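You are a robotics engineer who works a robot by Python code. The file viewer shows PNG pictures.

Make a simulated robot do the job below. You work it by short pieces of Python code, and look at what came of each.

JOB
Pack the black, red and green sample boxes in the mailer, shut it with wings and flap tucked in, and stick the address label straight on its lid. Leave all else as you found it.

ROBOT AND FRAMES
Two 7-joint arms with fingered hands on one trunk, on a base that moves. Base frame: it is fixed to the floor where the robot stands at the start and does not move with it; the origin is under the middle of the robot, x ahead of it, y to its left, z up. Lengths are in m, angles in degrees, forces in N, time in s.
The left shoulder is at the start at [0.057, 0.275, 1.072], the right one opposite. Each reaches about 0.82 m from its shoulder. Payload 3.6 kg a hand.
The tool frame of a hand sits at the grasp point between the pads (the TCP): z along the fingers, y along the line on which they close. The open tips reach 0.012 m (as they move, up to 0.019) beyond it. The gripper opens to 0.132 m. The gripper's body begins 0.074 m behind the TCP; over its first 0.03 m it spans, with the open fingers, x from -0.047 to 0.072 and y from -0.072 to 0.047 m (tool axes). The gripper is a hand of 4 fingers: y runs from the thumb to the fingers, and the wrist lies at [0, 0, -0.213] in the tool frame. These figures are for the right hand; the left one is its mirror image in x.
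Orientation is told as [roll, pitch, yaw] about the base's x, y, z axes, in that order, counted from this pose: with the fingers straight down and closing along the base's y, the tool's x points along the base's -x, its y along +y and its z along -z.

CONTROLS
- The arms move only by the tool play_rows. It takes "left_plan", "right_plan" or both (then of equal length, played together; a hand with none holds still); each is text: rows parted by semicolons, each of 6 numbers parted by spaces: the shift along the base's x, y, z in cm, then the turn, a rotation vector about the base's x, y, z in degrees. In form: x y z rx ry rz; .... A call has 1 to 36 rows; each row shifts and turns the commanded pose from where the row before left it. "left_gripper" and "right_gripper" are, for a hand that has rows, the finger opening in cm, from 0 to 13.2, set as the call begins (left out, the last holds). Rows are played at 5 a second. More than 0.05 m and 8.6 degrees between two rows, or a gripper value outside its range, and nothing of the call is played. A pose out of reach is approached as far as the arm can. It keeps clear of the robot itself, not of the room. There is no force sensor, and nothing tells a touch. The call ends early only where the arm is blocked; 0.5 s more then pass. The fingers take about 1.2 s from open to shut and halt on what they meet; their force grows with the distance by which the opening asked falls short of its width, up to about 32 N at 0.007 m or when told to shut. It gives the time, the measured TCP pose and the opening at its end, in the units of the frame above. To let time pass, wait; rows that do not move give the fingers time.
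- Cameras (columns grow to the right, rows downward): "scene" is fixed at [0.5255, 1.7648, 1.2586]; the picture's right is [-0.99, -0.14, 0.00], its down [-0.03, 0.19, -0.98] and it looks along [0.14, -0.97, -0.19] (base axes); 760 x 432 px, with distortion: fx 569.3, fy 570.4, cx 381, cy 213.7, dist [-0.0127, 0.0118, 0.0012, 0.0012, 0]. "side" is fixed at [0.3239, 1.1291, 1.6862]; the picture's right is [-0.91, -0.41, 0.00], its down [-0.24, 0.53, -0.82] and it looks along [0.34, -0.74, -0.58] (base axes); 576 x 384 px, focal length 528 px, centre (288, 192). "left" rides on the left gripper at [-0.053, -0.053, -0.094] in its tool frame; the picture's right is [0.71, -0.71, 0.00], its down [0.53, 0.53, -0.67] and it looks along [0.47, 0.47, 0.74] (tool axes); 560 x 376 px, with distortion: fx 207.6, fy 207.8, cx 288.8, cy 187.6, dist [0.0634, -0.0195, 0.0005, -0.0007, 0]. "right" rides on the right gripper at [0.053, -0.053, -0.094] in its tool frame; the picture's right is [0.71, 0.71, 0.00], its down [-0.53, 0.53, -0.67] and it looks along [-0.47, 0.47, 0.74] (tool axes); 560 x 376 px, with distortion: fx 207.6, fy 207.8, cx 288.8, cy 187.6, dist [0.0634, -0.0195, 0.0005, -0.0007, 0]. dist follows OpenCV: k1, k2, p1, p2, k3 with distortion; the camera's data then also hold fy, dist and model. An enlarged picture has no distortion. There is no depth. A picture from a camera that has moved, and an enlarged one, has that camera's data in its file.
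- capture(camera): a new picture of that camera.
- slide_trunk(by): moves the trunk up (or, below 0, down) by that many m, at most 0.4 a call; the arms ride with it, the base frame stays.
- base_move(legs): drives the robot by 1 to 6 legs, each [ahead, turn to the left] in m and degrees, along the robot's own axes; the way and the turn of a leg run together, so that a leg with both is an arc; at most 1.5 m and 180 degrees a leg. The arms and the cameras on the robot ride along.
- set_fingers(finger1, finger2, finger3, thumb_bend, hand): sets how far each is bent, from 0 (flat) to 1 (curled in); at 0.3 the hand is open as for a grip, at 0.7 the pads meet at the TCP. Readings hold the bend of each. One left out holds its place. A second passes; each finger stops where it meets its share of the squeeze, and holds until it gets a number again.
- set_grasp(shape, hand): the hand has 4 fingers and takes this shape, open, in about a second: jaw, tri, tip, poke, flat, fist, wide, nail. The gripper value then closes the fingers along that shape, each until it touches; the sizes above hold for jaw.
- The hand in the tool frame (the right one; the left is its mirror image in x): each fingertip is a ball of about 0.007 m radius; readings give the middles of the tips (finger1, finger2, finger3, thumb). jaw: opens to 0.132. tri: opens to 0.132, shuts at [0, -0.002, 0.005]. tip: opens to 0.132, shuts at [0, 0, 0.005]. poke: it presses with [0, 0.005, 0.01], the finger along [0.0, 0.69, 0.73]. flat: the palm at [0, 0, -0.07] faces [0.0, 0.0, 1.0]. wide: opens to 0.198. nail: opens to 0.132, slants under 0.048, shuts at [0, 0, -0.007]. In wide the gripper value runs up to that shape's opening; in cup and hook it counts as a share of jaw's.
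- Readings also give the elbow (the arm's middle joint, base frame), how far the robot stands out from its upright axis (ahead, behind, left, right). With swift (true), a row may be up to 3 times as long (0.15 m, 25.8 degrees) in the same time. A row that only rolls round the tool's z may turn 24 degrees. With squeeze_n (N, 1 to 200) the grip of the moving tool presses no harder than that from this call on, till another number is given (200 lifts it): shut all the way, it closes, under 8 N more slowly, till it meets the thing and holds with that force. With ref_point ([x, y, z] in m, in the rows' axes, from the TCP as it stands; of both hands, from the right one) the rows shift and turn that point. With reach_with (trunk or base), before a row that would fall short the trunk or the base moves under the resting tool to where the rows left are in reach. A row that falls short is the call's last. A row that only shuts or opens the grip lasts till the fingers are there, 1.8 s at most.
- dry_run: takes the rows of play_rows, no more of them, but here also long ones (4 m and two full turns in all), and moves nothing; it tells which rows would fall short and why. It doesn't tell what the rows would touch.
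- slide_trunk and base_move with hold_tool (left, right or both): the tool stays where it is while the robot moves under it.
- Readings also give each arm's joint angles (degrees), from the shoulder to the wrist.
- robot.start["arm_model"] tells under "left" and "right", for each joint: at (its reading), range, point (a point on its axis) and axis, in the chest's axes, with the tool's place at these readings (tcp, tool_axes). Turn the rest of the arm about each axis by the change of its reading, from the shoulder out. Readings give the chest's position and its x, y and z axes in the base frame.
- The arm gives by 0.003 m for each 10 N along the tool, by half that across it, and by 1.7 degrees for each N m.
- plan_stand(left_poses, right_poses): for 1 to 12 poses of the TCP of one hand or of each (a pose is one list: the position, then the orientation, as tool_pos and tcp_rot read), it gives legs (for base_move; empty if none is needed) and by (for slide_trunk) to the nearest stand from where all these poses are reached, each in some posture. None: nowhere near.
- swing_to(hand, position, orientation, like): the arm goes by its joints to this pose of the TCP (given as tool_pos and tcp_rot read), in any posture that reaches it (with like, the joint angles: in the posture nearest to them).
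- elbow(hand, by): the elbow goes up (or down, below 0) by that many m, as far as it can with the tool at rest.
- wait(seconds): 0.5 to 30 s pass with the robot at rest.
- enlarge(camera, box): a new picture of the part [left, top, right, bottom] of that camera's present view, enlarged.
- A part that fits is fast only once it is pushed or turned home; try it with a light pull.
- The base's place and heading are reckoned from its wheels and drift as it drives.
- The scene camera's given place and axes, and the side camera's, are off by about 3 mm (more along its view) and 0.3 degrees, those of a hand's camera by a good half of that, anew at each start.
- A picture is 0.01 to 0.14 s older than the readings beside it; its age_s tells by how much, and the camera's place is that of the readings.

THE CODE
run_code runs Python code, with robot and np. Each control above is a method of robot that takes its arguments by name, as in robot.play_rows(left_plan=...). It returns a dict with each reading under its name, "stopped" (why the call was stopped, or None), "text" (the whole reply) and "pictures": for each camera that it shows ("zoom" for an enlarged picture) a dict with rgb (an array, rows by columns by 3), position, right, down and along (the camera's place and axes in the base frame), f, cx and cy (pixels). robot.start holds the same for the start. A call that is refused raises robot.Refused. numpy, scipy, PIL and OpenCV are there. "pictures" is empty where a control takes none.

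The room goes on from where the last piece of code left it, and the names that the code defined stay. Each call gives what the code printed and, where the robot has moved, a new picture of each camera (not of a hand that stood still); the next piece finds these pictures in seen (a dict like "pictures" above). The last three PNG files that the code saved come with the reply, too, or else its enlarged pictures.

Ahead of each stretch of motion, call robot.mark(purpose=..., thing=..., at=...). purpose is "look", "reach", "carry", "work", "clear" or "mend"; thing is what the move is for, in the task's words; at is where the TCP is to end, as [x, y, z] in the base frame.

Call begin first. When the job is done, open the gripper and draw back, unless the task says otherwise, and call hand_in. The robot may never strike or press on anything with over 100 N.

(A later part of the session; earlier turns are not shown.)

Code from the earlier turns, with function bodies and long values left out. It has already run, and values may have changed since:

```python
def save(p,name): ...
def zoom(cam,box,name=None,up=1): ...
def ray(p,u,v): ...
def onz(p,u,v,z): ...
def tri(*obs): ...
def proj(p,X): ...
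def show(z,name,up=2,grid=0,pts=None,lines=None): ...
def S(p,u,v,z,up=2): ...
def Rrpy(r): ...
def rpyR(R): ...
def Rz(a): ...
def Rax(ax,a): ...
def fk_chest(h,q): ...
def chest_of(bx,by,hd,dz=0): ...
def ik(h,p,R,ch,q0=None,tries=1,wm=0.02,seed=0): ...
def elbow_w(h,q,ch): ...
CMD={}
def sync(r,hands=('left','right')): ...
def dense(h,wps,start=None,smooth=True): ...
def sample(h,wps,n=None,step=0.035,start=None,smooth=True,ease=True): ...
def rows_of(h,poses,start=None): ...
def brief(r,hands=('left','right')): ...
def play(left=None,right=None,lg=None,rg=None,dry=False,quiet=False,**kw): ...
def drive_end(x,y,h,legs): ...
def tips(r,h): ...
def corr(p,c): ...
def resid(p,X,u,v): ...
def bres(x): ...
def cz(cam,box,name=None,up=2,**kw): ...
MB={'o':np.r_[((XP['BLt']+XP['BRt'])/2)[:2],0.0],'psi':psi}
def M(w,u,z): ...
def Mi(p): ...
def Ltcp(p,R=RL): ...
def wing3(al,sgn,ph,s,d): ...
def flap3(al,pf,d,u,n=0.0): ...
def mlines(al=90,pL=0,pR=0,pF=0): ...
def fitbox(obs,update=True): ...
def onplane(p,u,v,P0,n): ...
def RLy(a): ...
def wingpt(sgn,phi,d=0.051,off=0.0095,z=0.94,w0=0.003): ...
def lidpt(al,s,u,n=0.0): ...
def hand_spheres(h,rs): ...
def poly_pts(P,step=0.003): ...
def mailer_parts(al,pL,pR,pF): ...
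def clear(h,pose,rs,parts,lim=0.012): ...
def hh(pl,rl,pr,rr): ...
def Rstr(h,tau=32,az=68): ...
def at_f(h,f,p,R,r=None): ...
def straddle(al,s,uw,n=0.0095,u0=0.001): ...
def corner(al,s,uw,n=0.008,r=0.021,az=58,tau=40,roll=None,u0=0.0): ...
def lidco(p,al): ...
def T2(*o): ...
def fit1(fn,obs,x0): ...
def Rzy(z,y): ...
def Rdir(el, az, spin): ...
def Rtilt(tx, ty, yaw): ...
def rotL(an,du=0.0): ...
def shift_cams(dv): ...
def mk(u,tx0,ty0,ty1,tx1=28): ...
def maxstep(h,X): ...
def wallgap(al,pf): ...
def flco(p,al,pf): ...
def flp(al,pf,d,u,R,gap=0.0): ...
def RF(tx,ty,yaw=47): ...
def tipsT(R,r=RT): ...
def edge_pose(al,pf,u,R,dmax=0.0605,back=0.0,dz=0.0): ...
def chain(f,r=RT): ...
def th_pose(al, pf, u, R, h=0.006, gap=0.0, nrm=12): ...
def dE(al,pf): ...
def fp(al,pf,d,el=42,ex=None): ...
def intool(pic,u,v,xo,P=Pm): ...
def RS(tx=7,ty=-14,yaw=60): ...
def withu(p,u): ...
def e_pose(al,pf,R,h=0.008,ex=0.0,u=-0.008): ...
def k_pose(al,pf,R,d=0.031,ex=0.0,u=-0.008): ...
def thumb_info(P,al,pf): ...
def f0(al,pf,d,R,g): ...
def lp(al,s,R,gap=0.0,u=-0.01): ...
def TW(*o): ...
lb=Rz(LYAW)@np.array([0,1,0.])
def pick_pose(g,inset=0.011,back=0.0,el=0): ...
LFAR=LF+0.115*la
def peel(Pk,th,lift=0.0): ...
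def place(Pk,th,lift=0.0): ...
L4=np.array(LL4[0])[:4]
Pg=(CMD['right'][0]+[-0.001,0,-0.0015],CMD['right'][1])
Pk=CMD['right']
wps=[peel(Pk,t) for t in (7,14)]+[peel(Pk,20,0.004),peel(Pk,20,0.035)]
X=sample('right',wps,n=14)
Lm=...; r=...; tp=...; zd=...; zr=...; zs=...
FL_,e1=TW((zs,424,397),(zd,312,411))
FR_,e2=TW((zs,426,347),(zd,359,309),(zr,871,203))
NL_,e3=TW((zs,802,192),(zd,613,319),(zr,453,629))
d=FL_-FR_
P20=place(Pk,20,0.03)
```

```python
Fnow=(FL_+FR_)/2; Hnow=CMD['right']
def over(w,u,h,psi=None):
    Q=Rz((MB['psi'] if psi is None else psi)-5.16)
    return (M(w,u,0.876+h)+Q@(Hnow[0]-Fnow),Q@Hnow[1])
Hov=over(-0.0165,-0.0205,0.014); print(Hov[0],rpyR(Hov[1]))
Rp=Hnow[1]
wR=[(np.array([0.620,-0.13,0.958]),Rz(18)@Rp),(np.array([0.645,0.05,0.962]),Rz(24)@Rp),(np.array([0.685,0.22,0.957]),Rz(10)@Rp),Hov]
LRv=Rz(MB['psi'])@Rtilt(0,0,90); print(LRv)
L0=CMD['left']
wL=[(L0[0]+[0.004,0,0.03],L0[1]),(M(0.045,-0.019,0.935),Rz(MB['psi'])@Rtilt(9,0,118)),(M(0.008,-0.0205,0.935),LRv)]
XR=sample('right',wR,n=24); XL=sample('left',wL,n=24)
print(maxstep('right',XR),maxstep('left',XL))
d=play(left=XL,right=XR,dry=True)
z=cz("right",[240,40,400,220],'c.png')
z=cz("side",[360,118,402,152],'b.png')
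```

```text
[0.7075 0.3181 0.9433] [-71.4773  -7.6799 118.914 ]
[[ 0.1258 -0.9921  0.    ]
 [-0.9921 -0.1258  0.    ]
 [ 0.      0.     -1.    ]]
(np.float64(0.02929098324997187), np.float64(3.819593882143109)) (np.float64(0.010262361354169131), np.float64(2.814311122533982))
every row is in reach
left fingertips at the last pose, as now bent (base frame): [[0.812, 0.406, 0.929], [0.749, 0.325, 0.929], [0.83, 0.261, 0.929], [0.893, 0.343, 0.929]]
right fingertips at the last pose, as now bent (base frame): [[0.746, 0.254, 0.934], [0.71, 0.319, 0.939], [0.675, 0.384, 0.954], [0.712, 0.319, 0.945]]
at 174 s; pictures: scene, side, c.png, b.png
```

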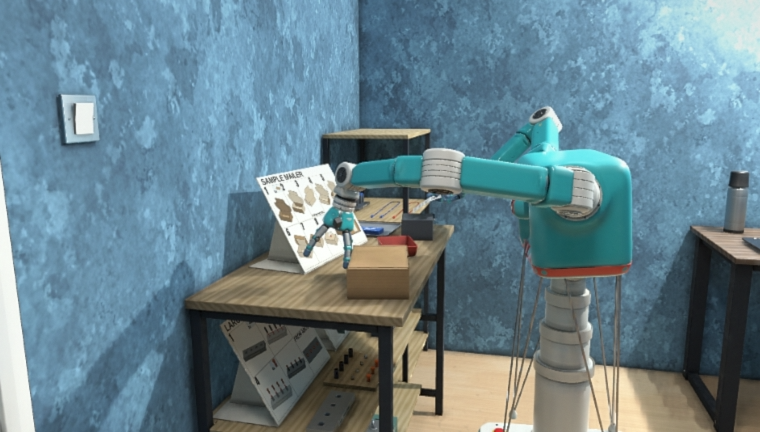

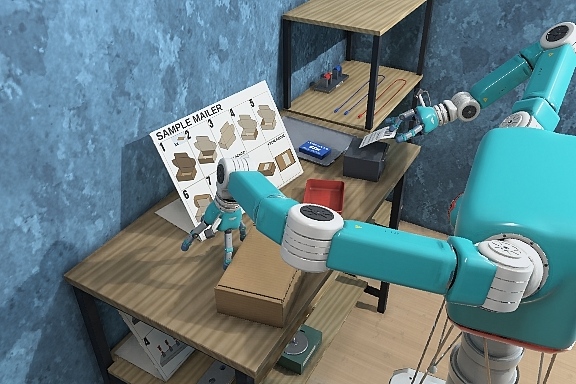

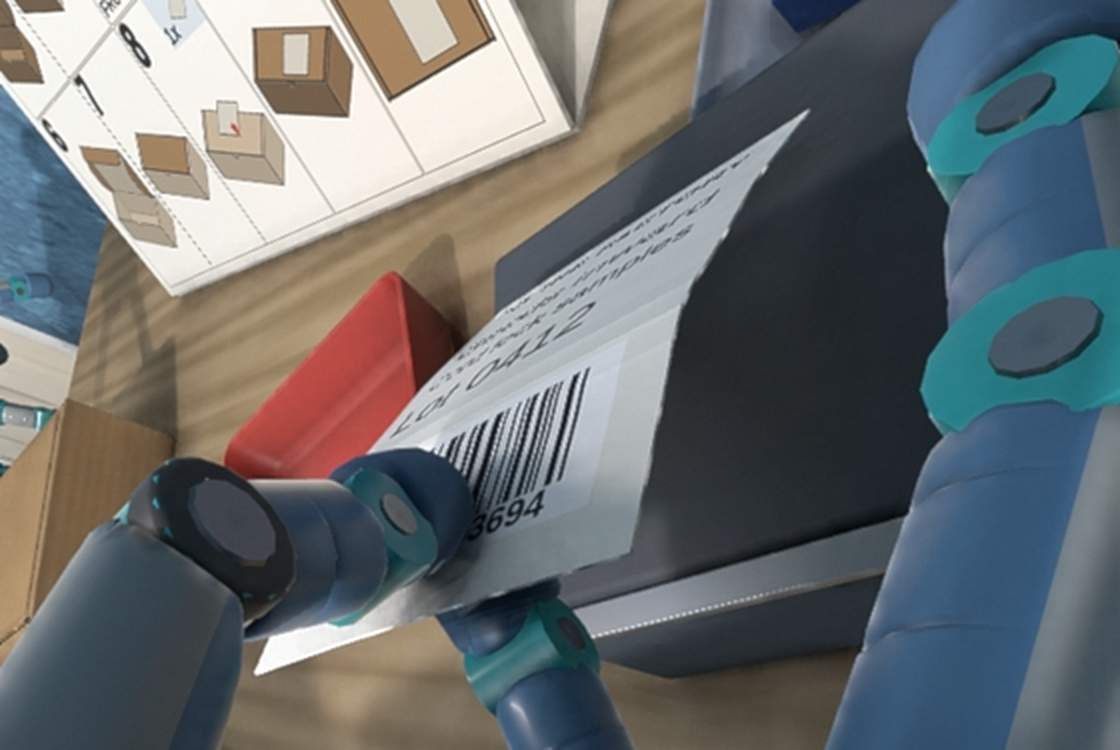

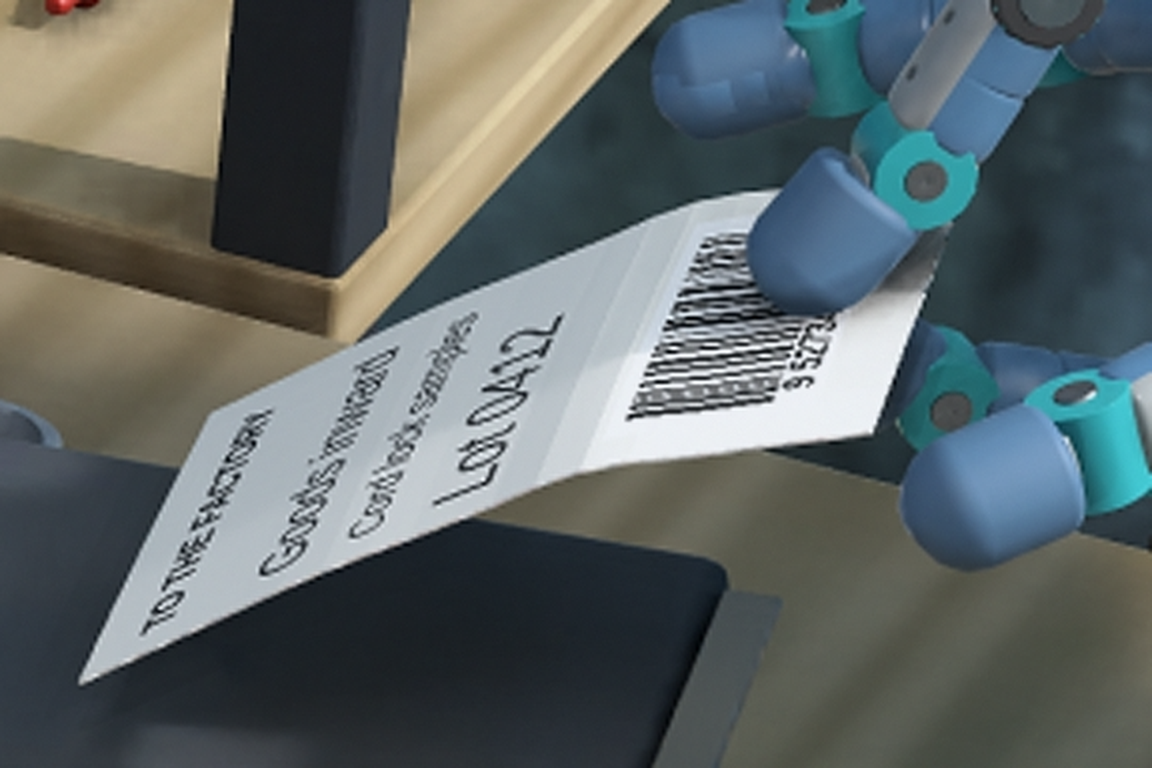

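```python
robot.mark(purpose="carry",thing="address label",at=[float(v) for v in Hov[0]])
r=play(left=XL,right=XR,lg=0.2)
tp=tips(r,'right'); tl=tips(r,'left'); print(tp); print(tl)
TGT=[M(-0.0165,-0.0205+0.038,0.876),M(-0.0165,-0.0205-0.038,0.876),M(-0.1315,-0.0205-0.038,0.876),M(-0.1315,-0.0205+0.038,0.876),M(-0.0165,-0.0205+0.038,0.876)]
TOP=[M(0,0.116,0.875),M(0,-0.116,0.875),M(-0.149,-0.116,0.875),M(-0.149,0.116,0.875),M(0,0.116,0.875)]
zs=cz("scene",[335,220,435,305],'a.png',lines=[TGT,TOP],pts=list(tp)+list(tl))
zd=cz("side",[200,215,330,335],'b.png',lines=[TGT,TOP],pts=list(tp)+list(tl))
zl=cz("left",[100,20,460,260],'c.png',lines=[TGT,TOP])
```

```text
stopped: None t 180.0 base [0.2204, 0.1316, -0.1] chest [0.2351, 0.1341, 1.0475]
  left [0.8205, 0.3343, 0.9343] [0.3, -0.3, 97.1] gap 0.0 q [101.9, 40.4, -84.0, 56.5, -75.2, 91.6, 43.6] elb [0.5709, 0.4815, 1.1356] err mm [-0.9  0.  -0.7]
  right [0.7089, 0.316, 0.946] [-71.4, -7.8, 119.0] gap 0.0 q [71.9, 2.0, -59.7, 96.6, 0.7, -75.6, -108.1] elb [0.5529, -0.0685, 0.9321] err mm [ 1.4 -2.1  2.7]
[[0.7479 0.2532 0.9343]
 [0.7098 0.3175 0.9396]
 [0.676  0.3833 0.9547]
 [0.7132 0.3177 0.9466]]
[[0.8196 0.3391 0.9287]
 [0.8155 0.3337 0.9286]
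 [0.8201 0.329  0.9301]
 [0.8258 0.3347 0.9301]]
at 180 s; pictures: scene, right, left, side, a.png, b.png, c.png
```

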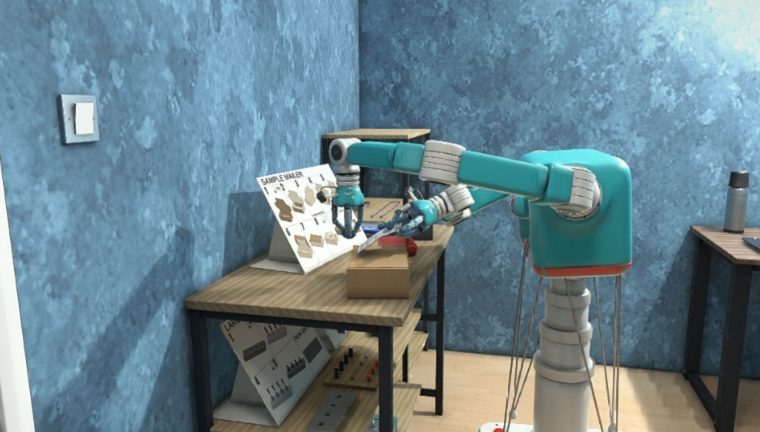

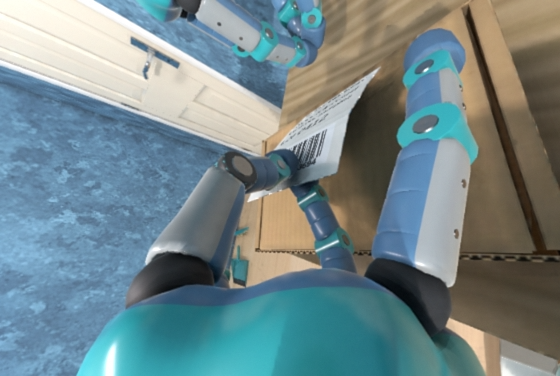

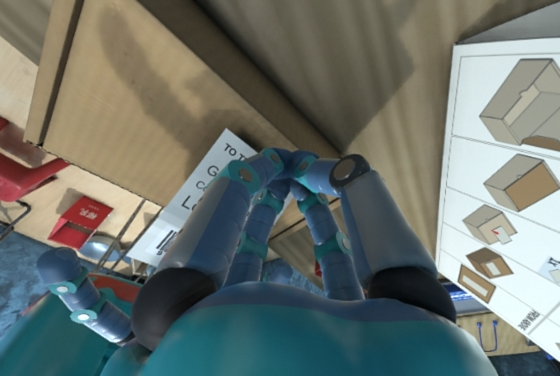

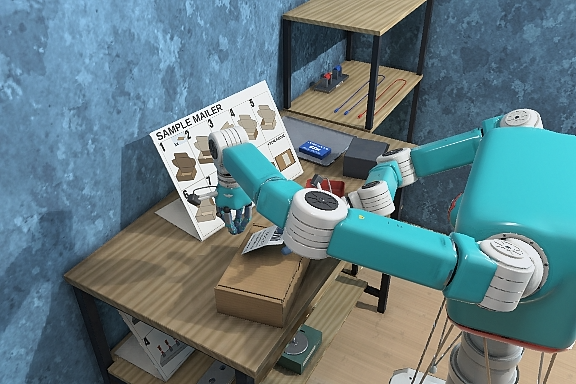

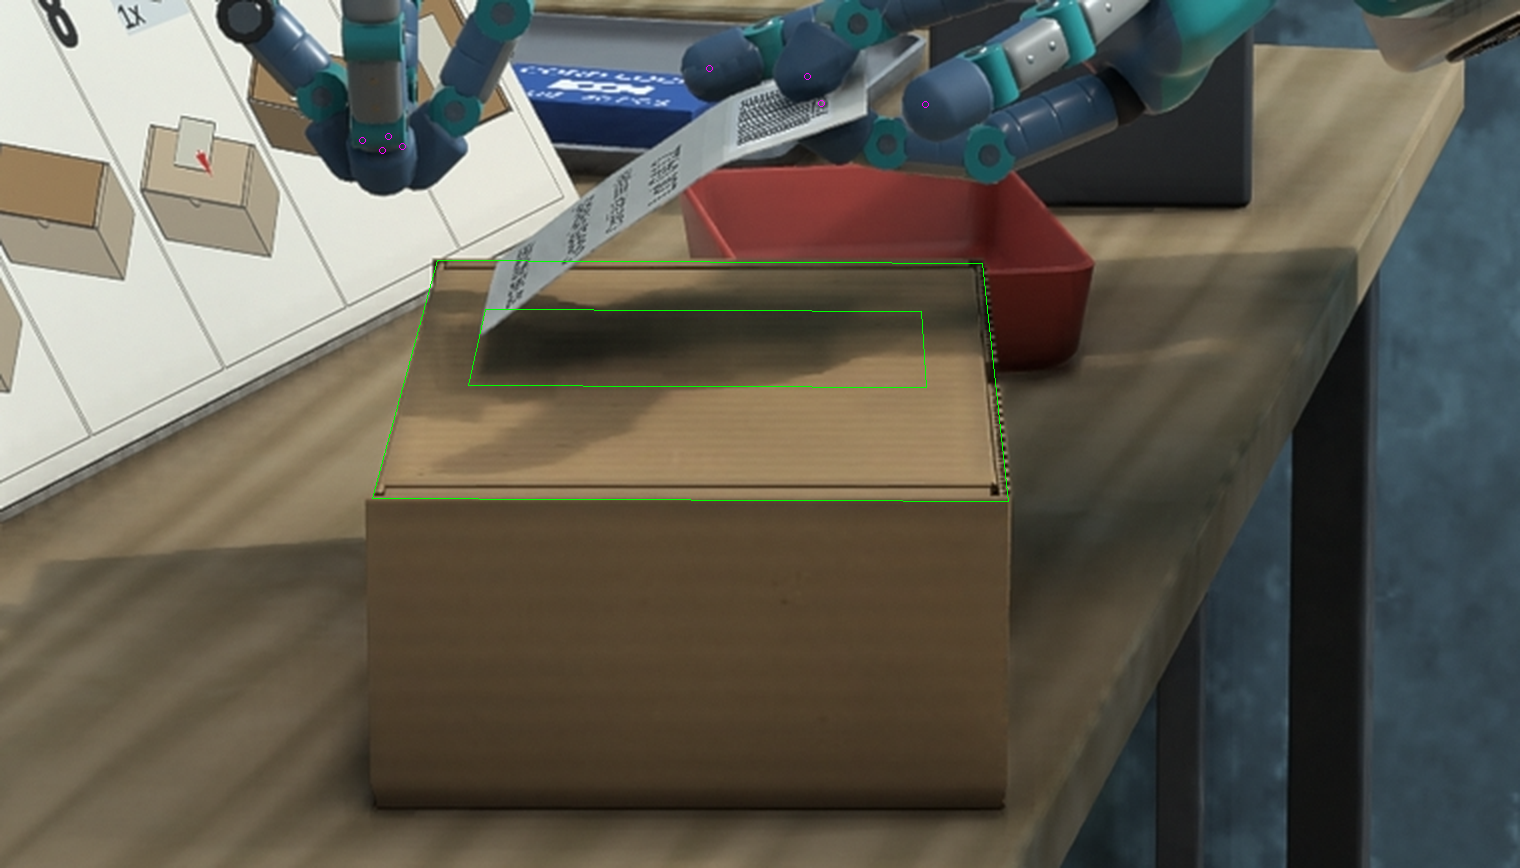

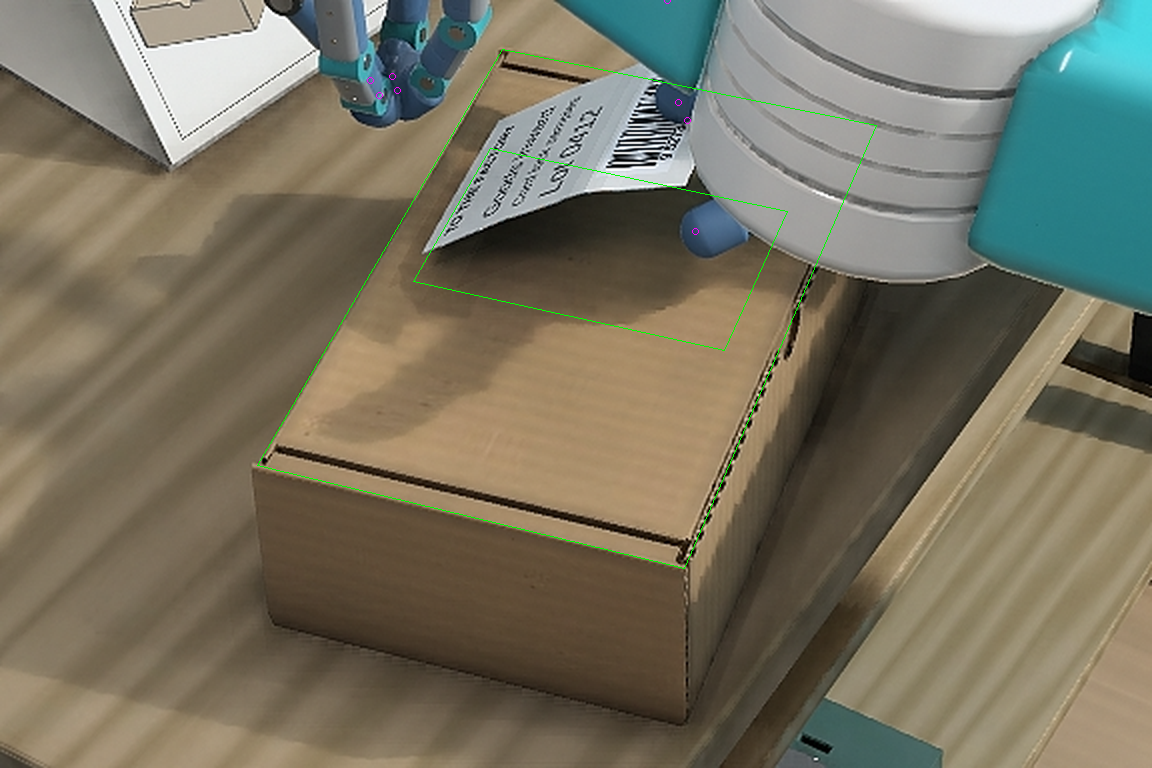

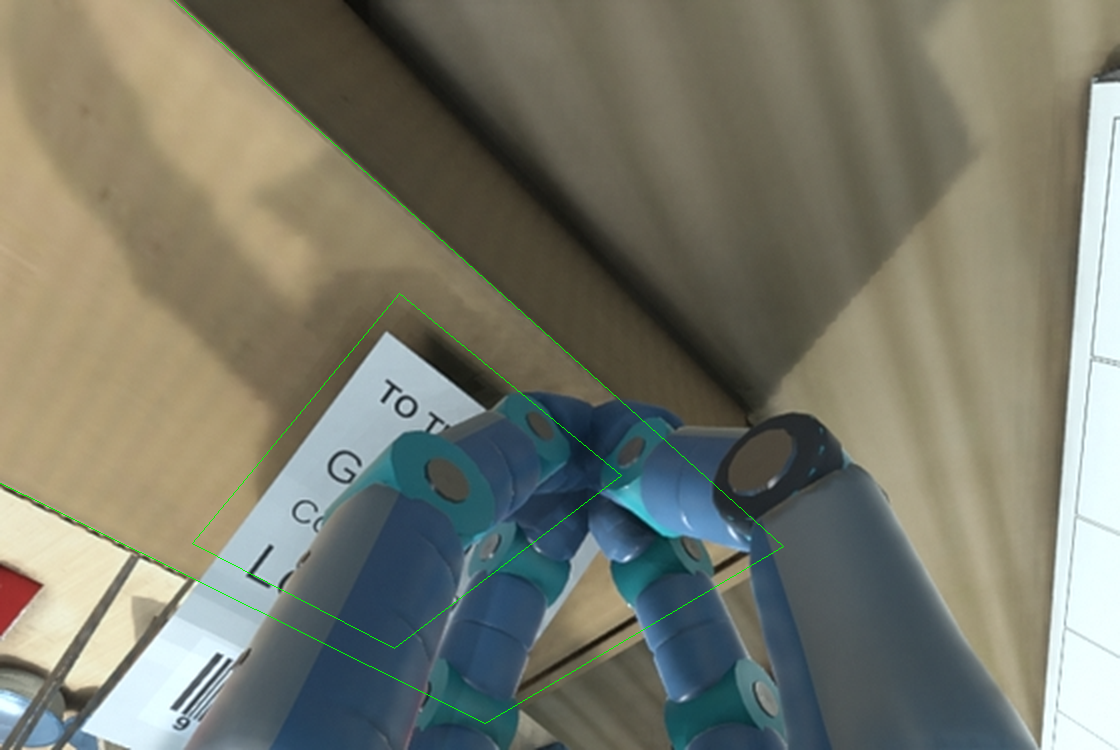

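```python
A,e1=TW((zs,481,335),(zd,423,252)); B,e2=TW((zs,498,262),(zd,500,116)); C,e3=TW((zs,867,116),(zd,686,185))
print(Mi(A),e1,Mi(B),e2,Mi(C),e3, TW((zs,481,335),(zd,423,252),(zl,386,331)))
d=A-B; print('far edge yaw',np.degrees(np.arctan2(-d[0],d[1])),np.linalg.norm(d)); d=A-C; print('long edge yaw',np.degrees(np.arctan2(d[1],d[0])))
z1=cz("side",[240,228,290,262],'a.png')
z2=cz("side",[222,268,304,326],'b.png')
z3=cz("right",[200,0,560,300],'c.png',lines=[TGT,TOP])
```

```text
[-0.0196  0.0149  0.8883] [0.0001, 0.0001] [-0.0194 -0.0635  0.8879] [0.0004, 0.0004] [-0.1164  0.0145  0.9447] [0.0001, 0.0001] (array([0.7893, 0.3667, 0.8886]), [0.0002, 0.0004, 0.0004])
far edge yaw 7.4061869847909 0.07835470630408871
long edge yaw 7.477330306660802
at 180 s; pictures: a.png, b.png, c.png
```

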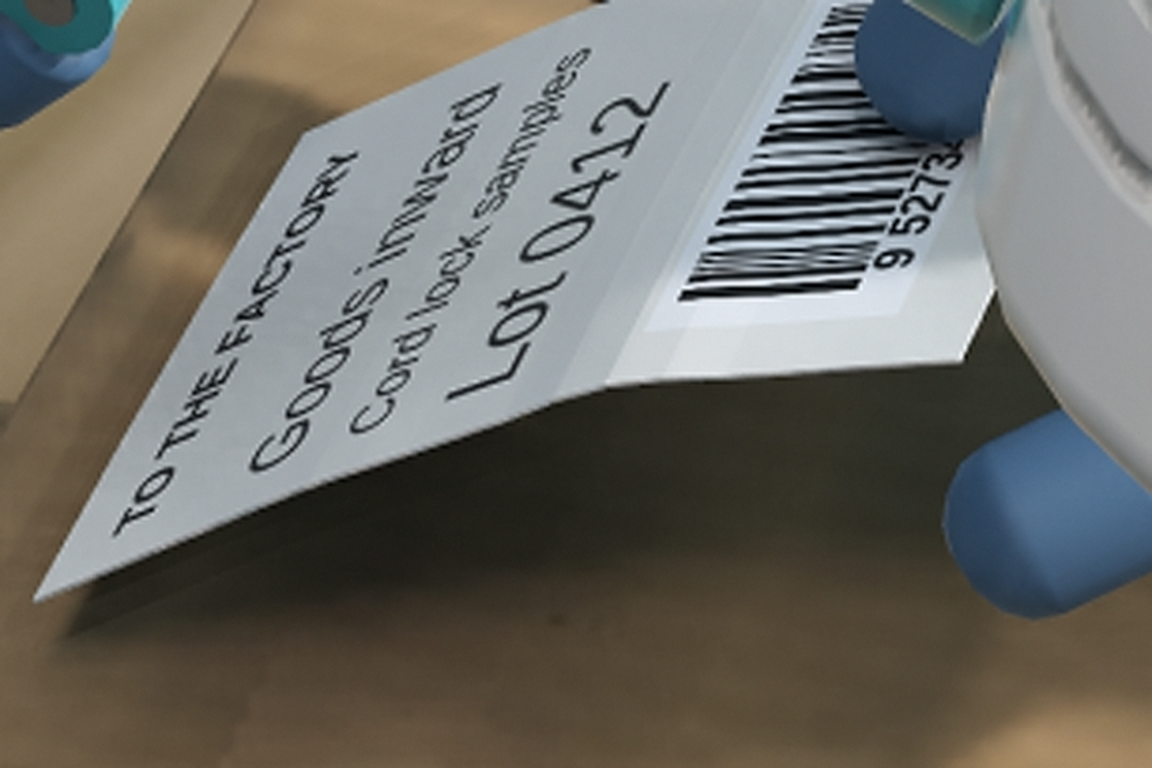

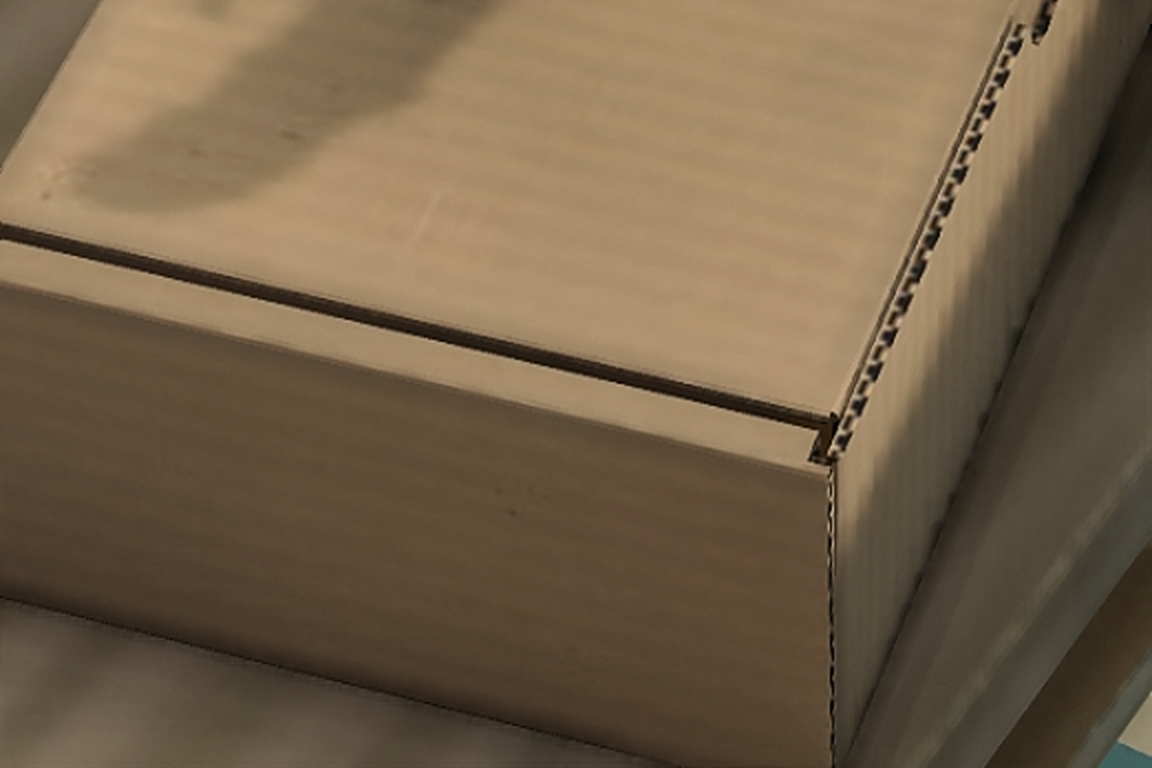

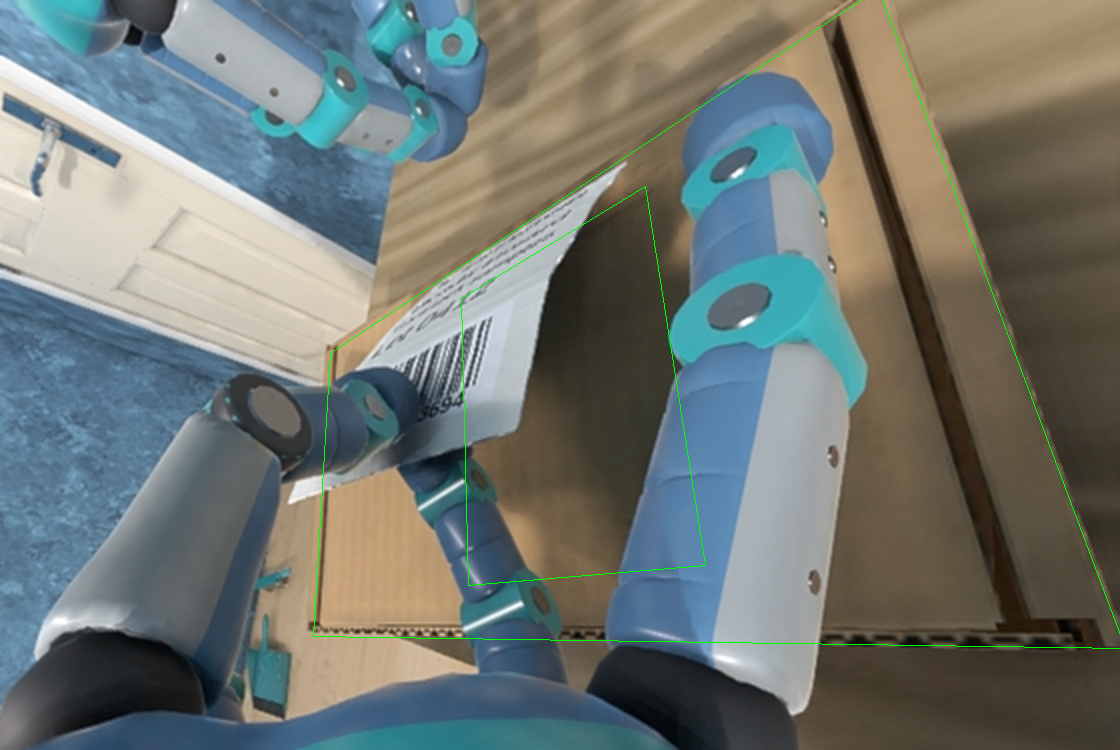

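```python
H0=CMD['right']; wv=M(1,0,0)-M(0,0,0); uv=M(0,1,0)-M(0,0,0)
Rr=Rz(-0.2)@H0[1]
def rel(dw,dz,du=0.003): return (H0[0]+dw*wv+du*uv+[0,0,dz],Rr)
wR=[rel(0.003,-0.007),rel(0.0028,-0.012),rel(-0.0018,-0.020),rel(-0.0053,-0.028),rel(-0.0072,-0.036)]
XR=sample('right',wR,n=10)
LP=lambda w,z,u=-0.0205:(M(w,u,z)+[0.0009,0,0.0007],LRv)
XL=sample('left',[LP(-0.016,0.926),LP(-0.032,0.907)],n=10)
d=play(left=XL,right=XR,dry=True)
if 'every row is in reach' in d['text']:
    robot.mark(purpose="carry",thing="address label (lay it on the lid)",at=[float(v) for v in XR[-1][0]])
    r=play(left=XL,right=XR)
    tp=tips(r,'right'); tl=tips(r,'left')
    zs=cz("scene",[340,222,425,275],'a.png',lines=[TGT])
    zd=cz("side",[225,222,315,300],'b.png',lines=[TGT])
    zl=cz("left",[100,20,460,260],'c.png',lines=[TGT,TOP])
```

```text
every row is in reach
left fingertips at the last pose, as now bent (base frame): [[0.782, 0.334, 0.901], [0.777, 0.328, 0.901], [0.783, 0.324, 0.902], [0.787, 0.329, 0.903]]
right fingertips at the last pose, as now bent (base frame): [[0.74, 0.256, 0.897], [0.702, 0.321, 0.903], [0.668, 0.386, 0.917], [0.705, 0.321, 0.909]]
stopped: None t 182.4 base [0.2204, 0.1316, -0.1] chest [0.235, 0.134, 1.0475]
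  left [0.7819, 0.3286, 0.9057] [0.3, -0.3, 97.1] gap 0.0 q [99.4, 46.7, -84.2, 73.6, -76.1, 87.2, 53.5] elb [0.559, 0.5149, 1.1301] err mm [-0.7 -0.6 -2. ]
  right [0.6996, 0.3187, 0.909] [-71.4, -7.9, 118.5] gap 0.0 q [68.4, 1.2, -63.9, 95.6, -3.9, -74.3, -105.0] elb [0.5403, -0.0675, 0.9132] err mm [-0.4 -1.5  1.7]
at 182 s; pictures: scene, right, left, side, a.png, b.png, c.png
```

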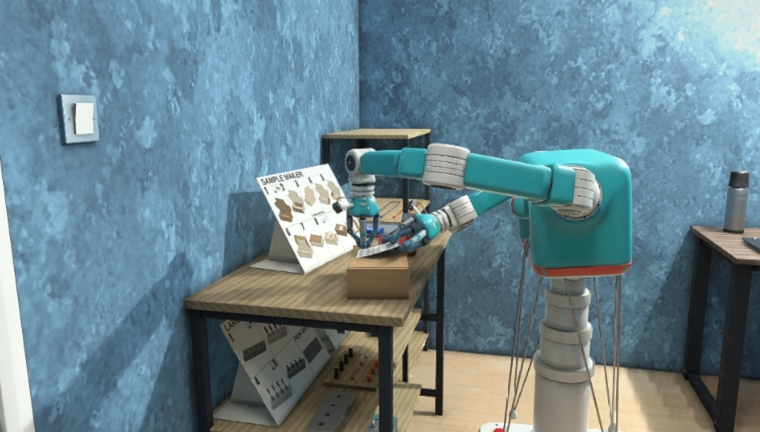

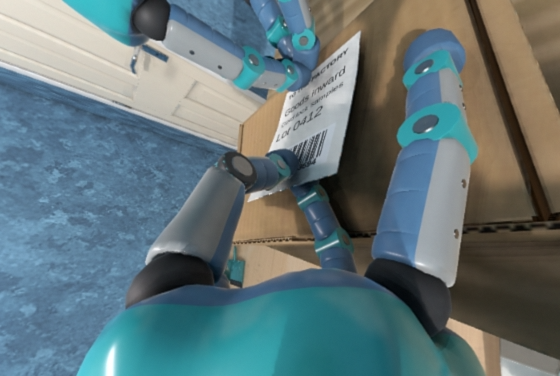

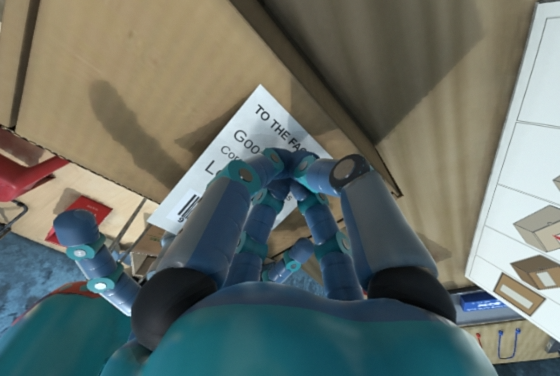

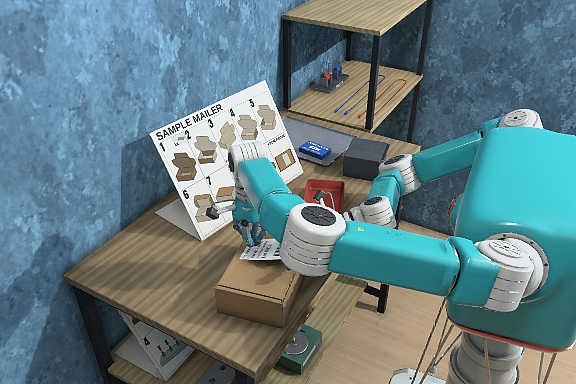

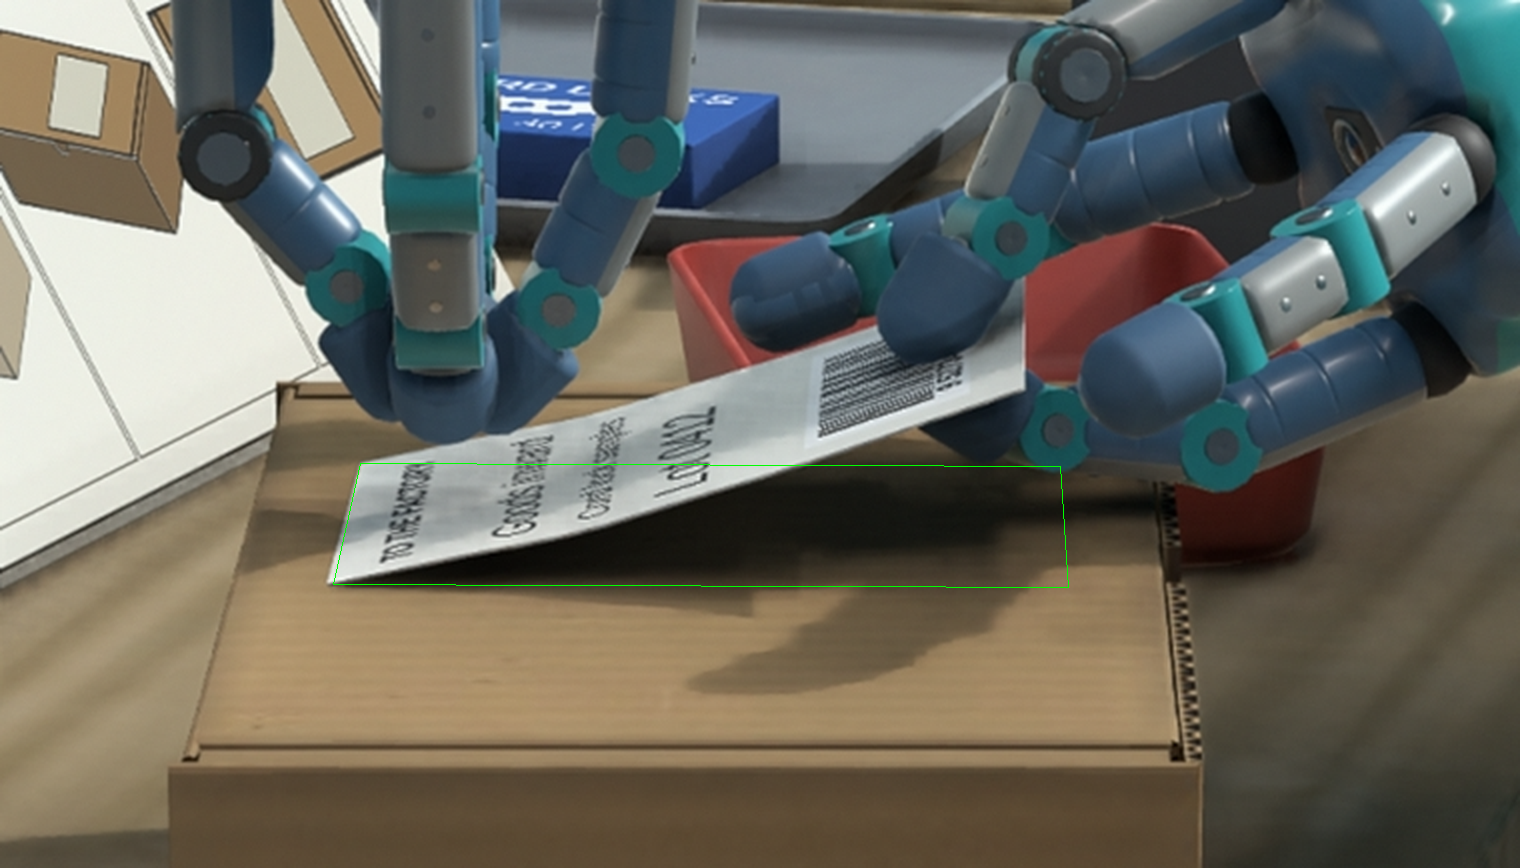

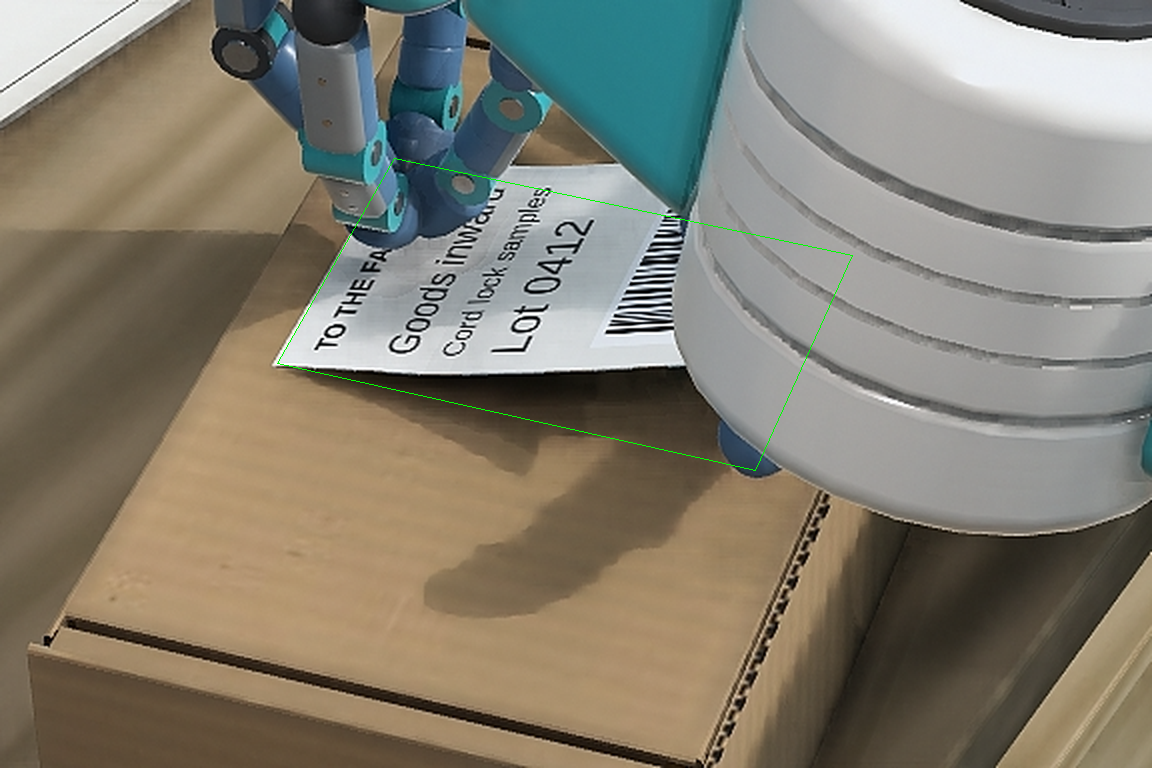

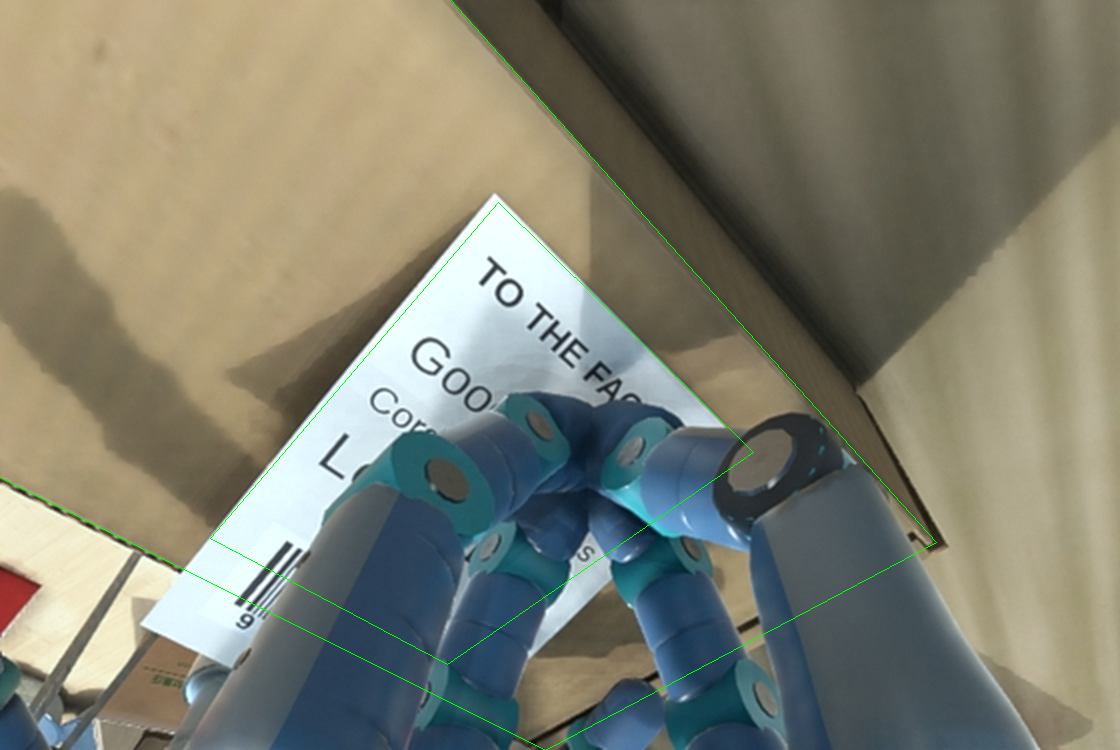

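```python
H1=CMD['right']; L1=CMD['left']
XR=sample('right',[(H1[0]+0.002*wv+[0,0,-0.0008],H1[1])],n=5)
XL=sample('left',[(L1[0]+[0,0,-0.0185],L1[1])],n=5)
robot.mark(purpose="work",thing="address label (press its far end onto the lid)",at=[float(v) for v in XL[-1][0]])
r=play(left=XL+[XL[-1]],right=XR)
print(r['left_fingertips'])
zs=cz("scene",[340,222,425,275],'a.png',lines=[TGT,TOP])
zd=cz("side",[225,222,315,300],'b.png',lines=[TGT])
zl=cz("left",[100,20,460,260],'c.png',lines=[TGT,TOP])
```

```text
stopped: None t 184.4 base [0.2204, 0.1316, -0.1] chest [0.2357, 0.1334, 1.0476]
  left [0.7805, 0.3287, 0.8914] [0.2, -0.3, 97.1] gap 0.0 q [98.0, 46.4, -84.6, 74.2, -77.1, 85.5, 53.9] elb [0.5631, 0.519, 1.1208] err mm [-2.1 -0.5  2.2]
  right [0.7024, 0.3204, 0.9071] [-71.2, -7.8, 118.5] gap 0.0 q [67.8, 0.7, -63.2, 94.8, -4.3, -73.7, -105.9] elb [0.5376, -0.0675, 0.9071] err mm [ 0.5 -0.   0.6]
[[-0.0048, 0.0003, 0.0056], [0.0, 0.005, 0.0057], [0.0052, 0.001, 0.0042], [0.0003, -0.0053, 0.0042]]
at 184 s; pictures: scene, left, side, a.png, b.png, c.png
```

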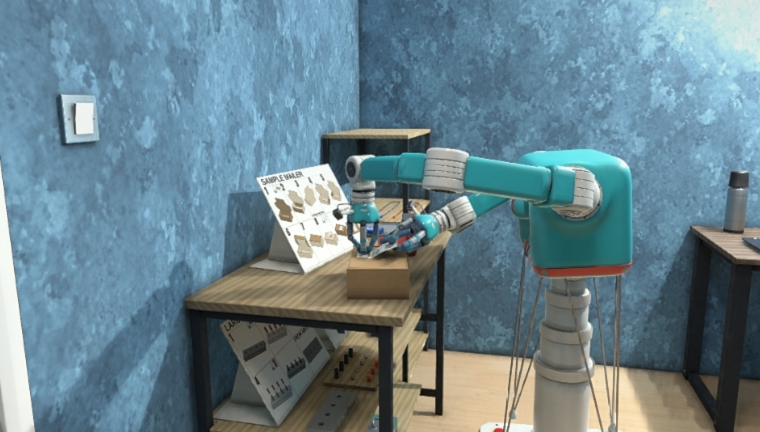

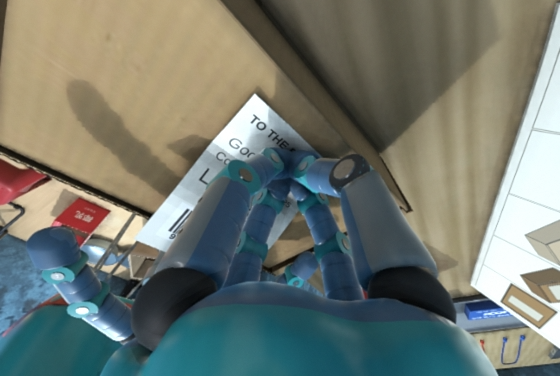

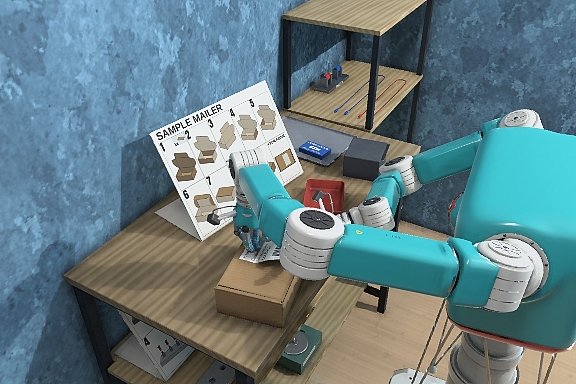

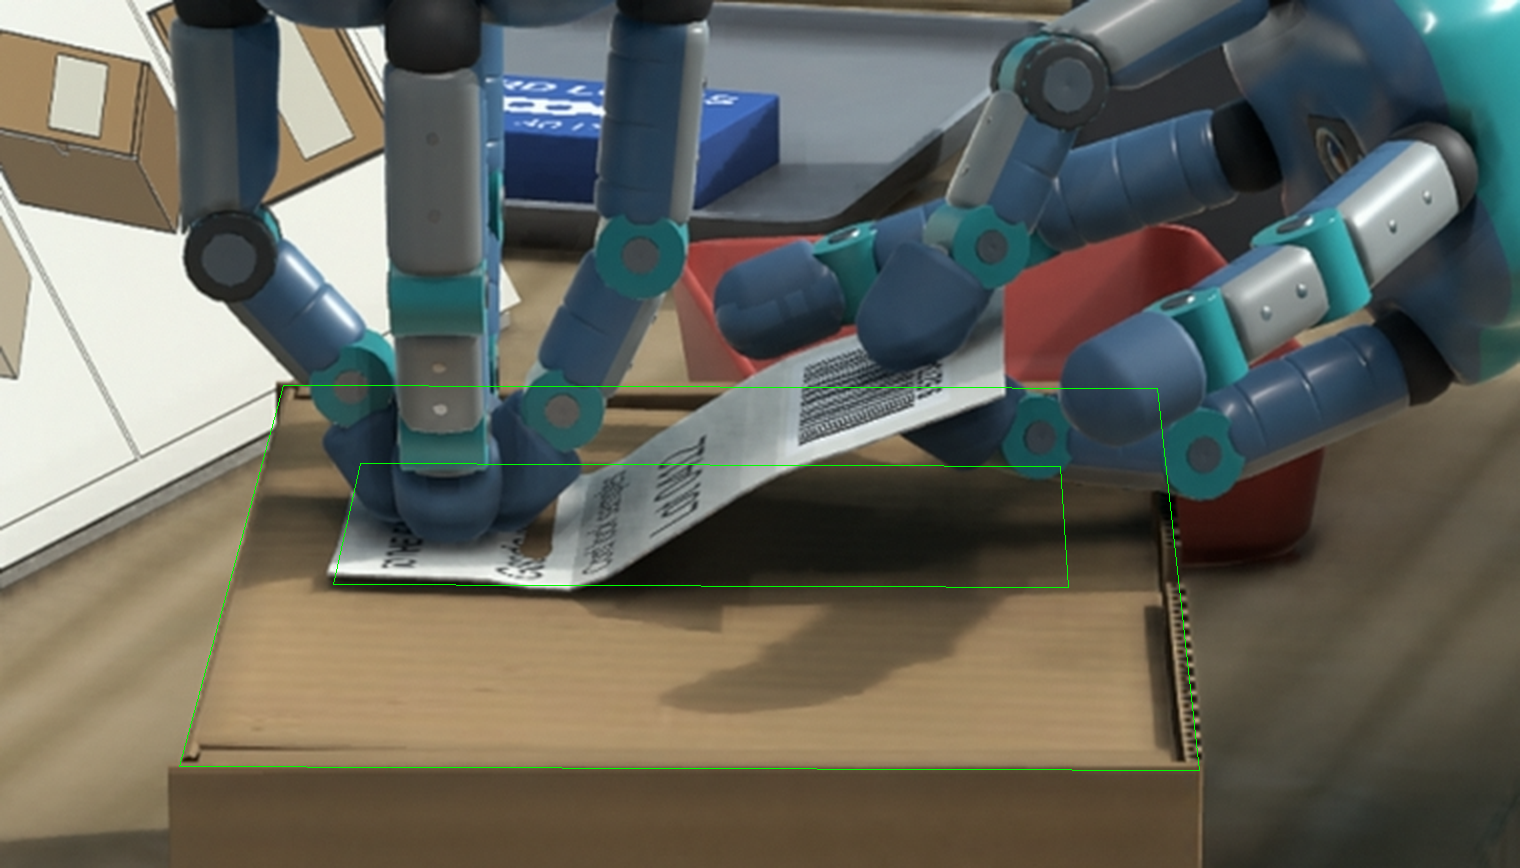

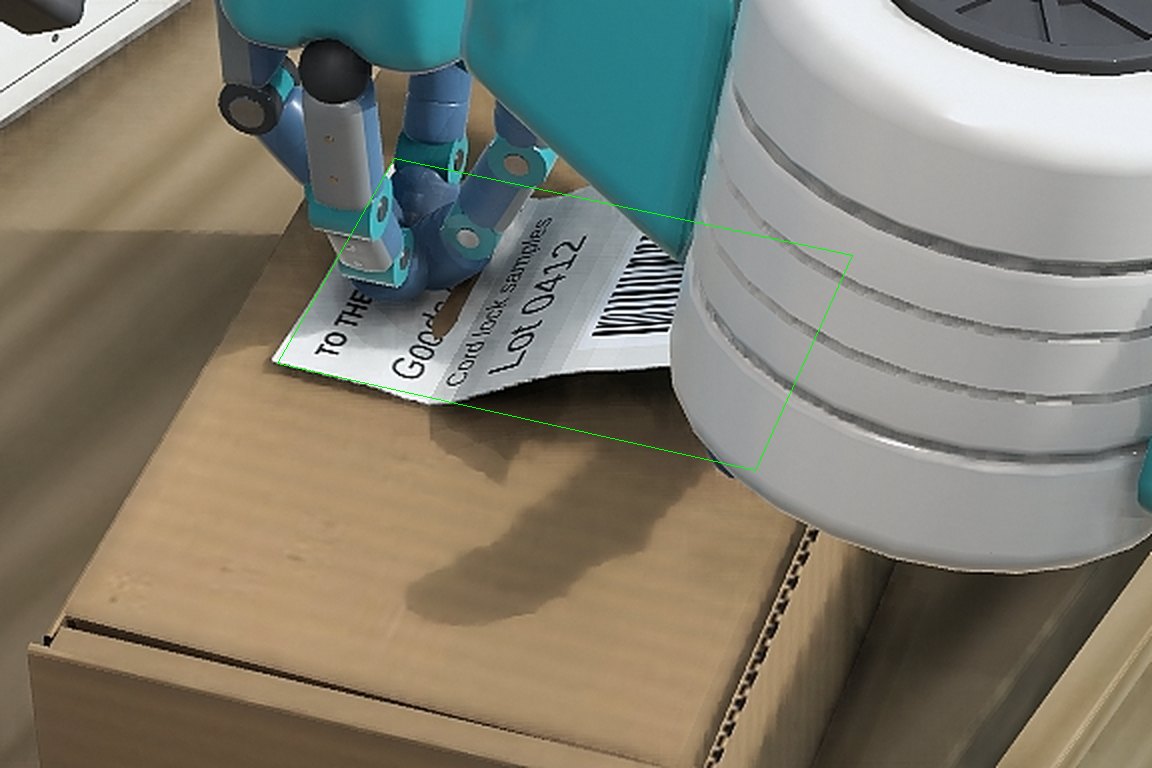

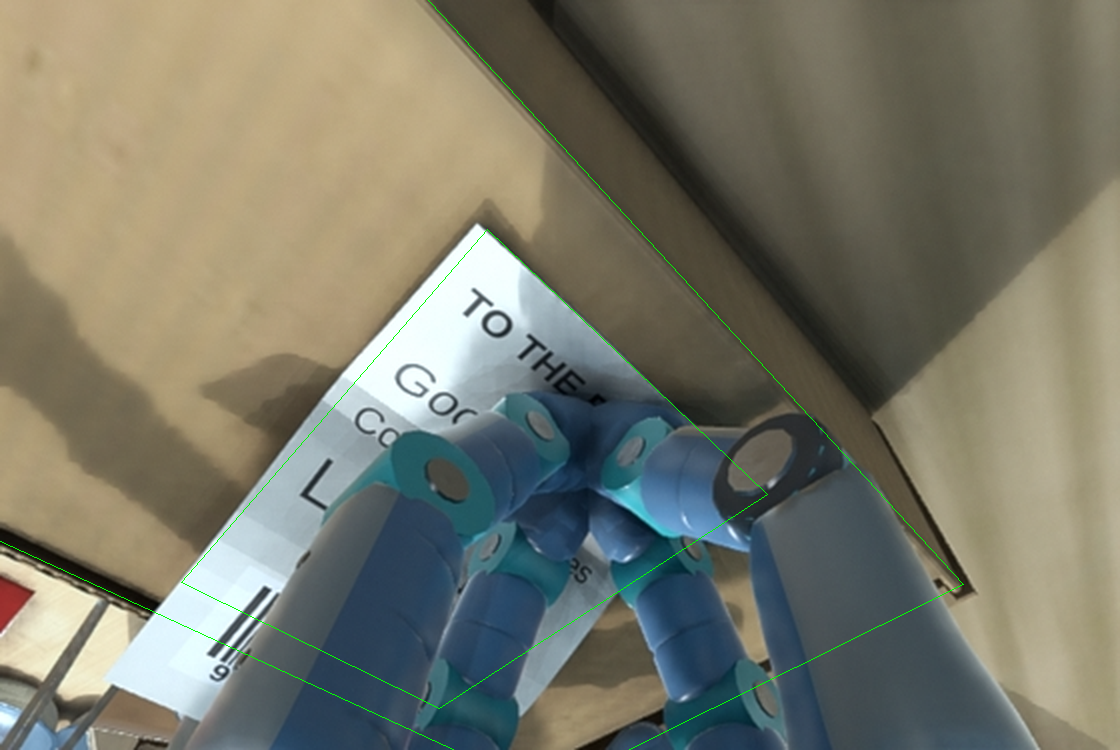

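```python
z1=cz("right",[250,10,400,150],'a.png')
z2=cz("side",[244,236,280,266],'b.png')
z3=cz("scene",[352,246,388,262],'c.png')
```

```text
at 184 s; pictures: a.png, b.png, c.png
```

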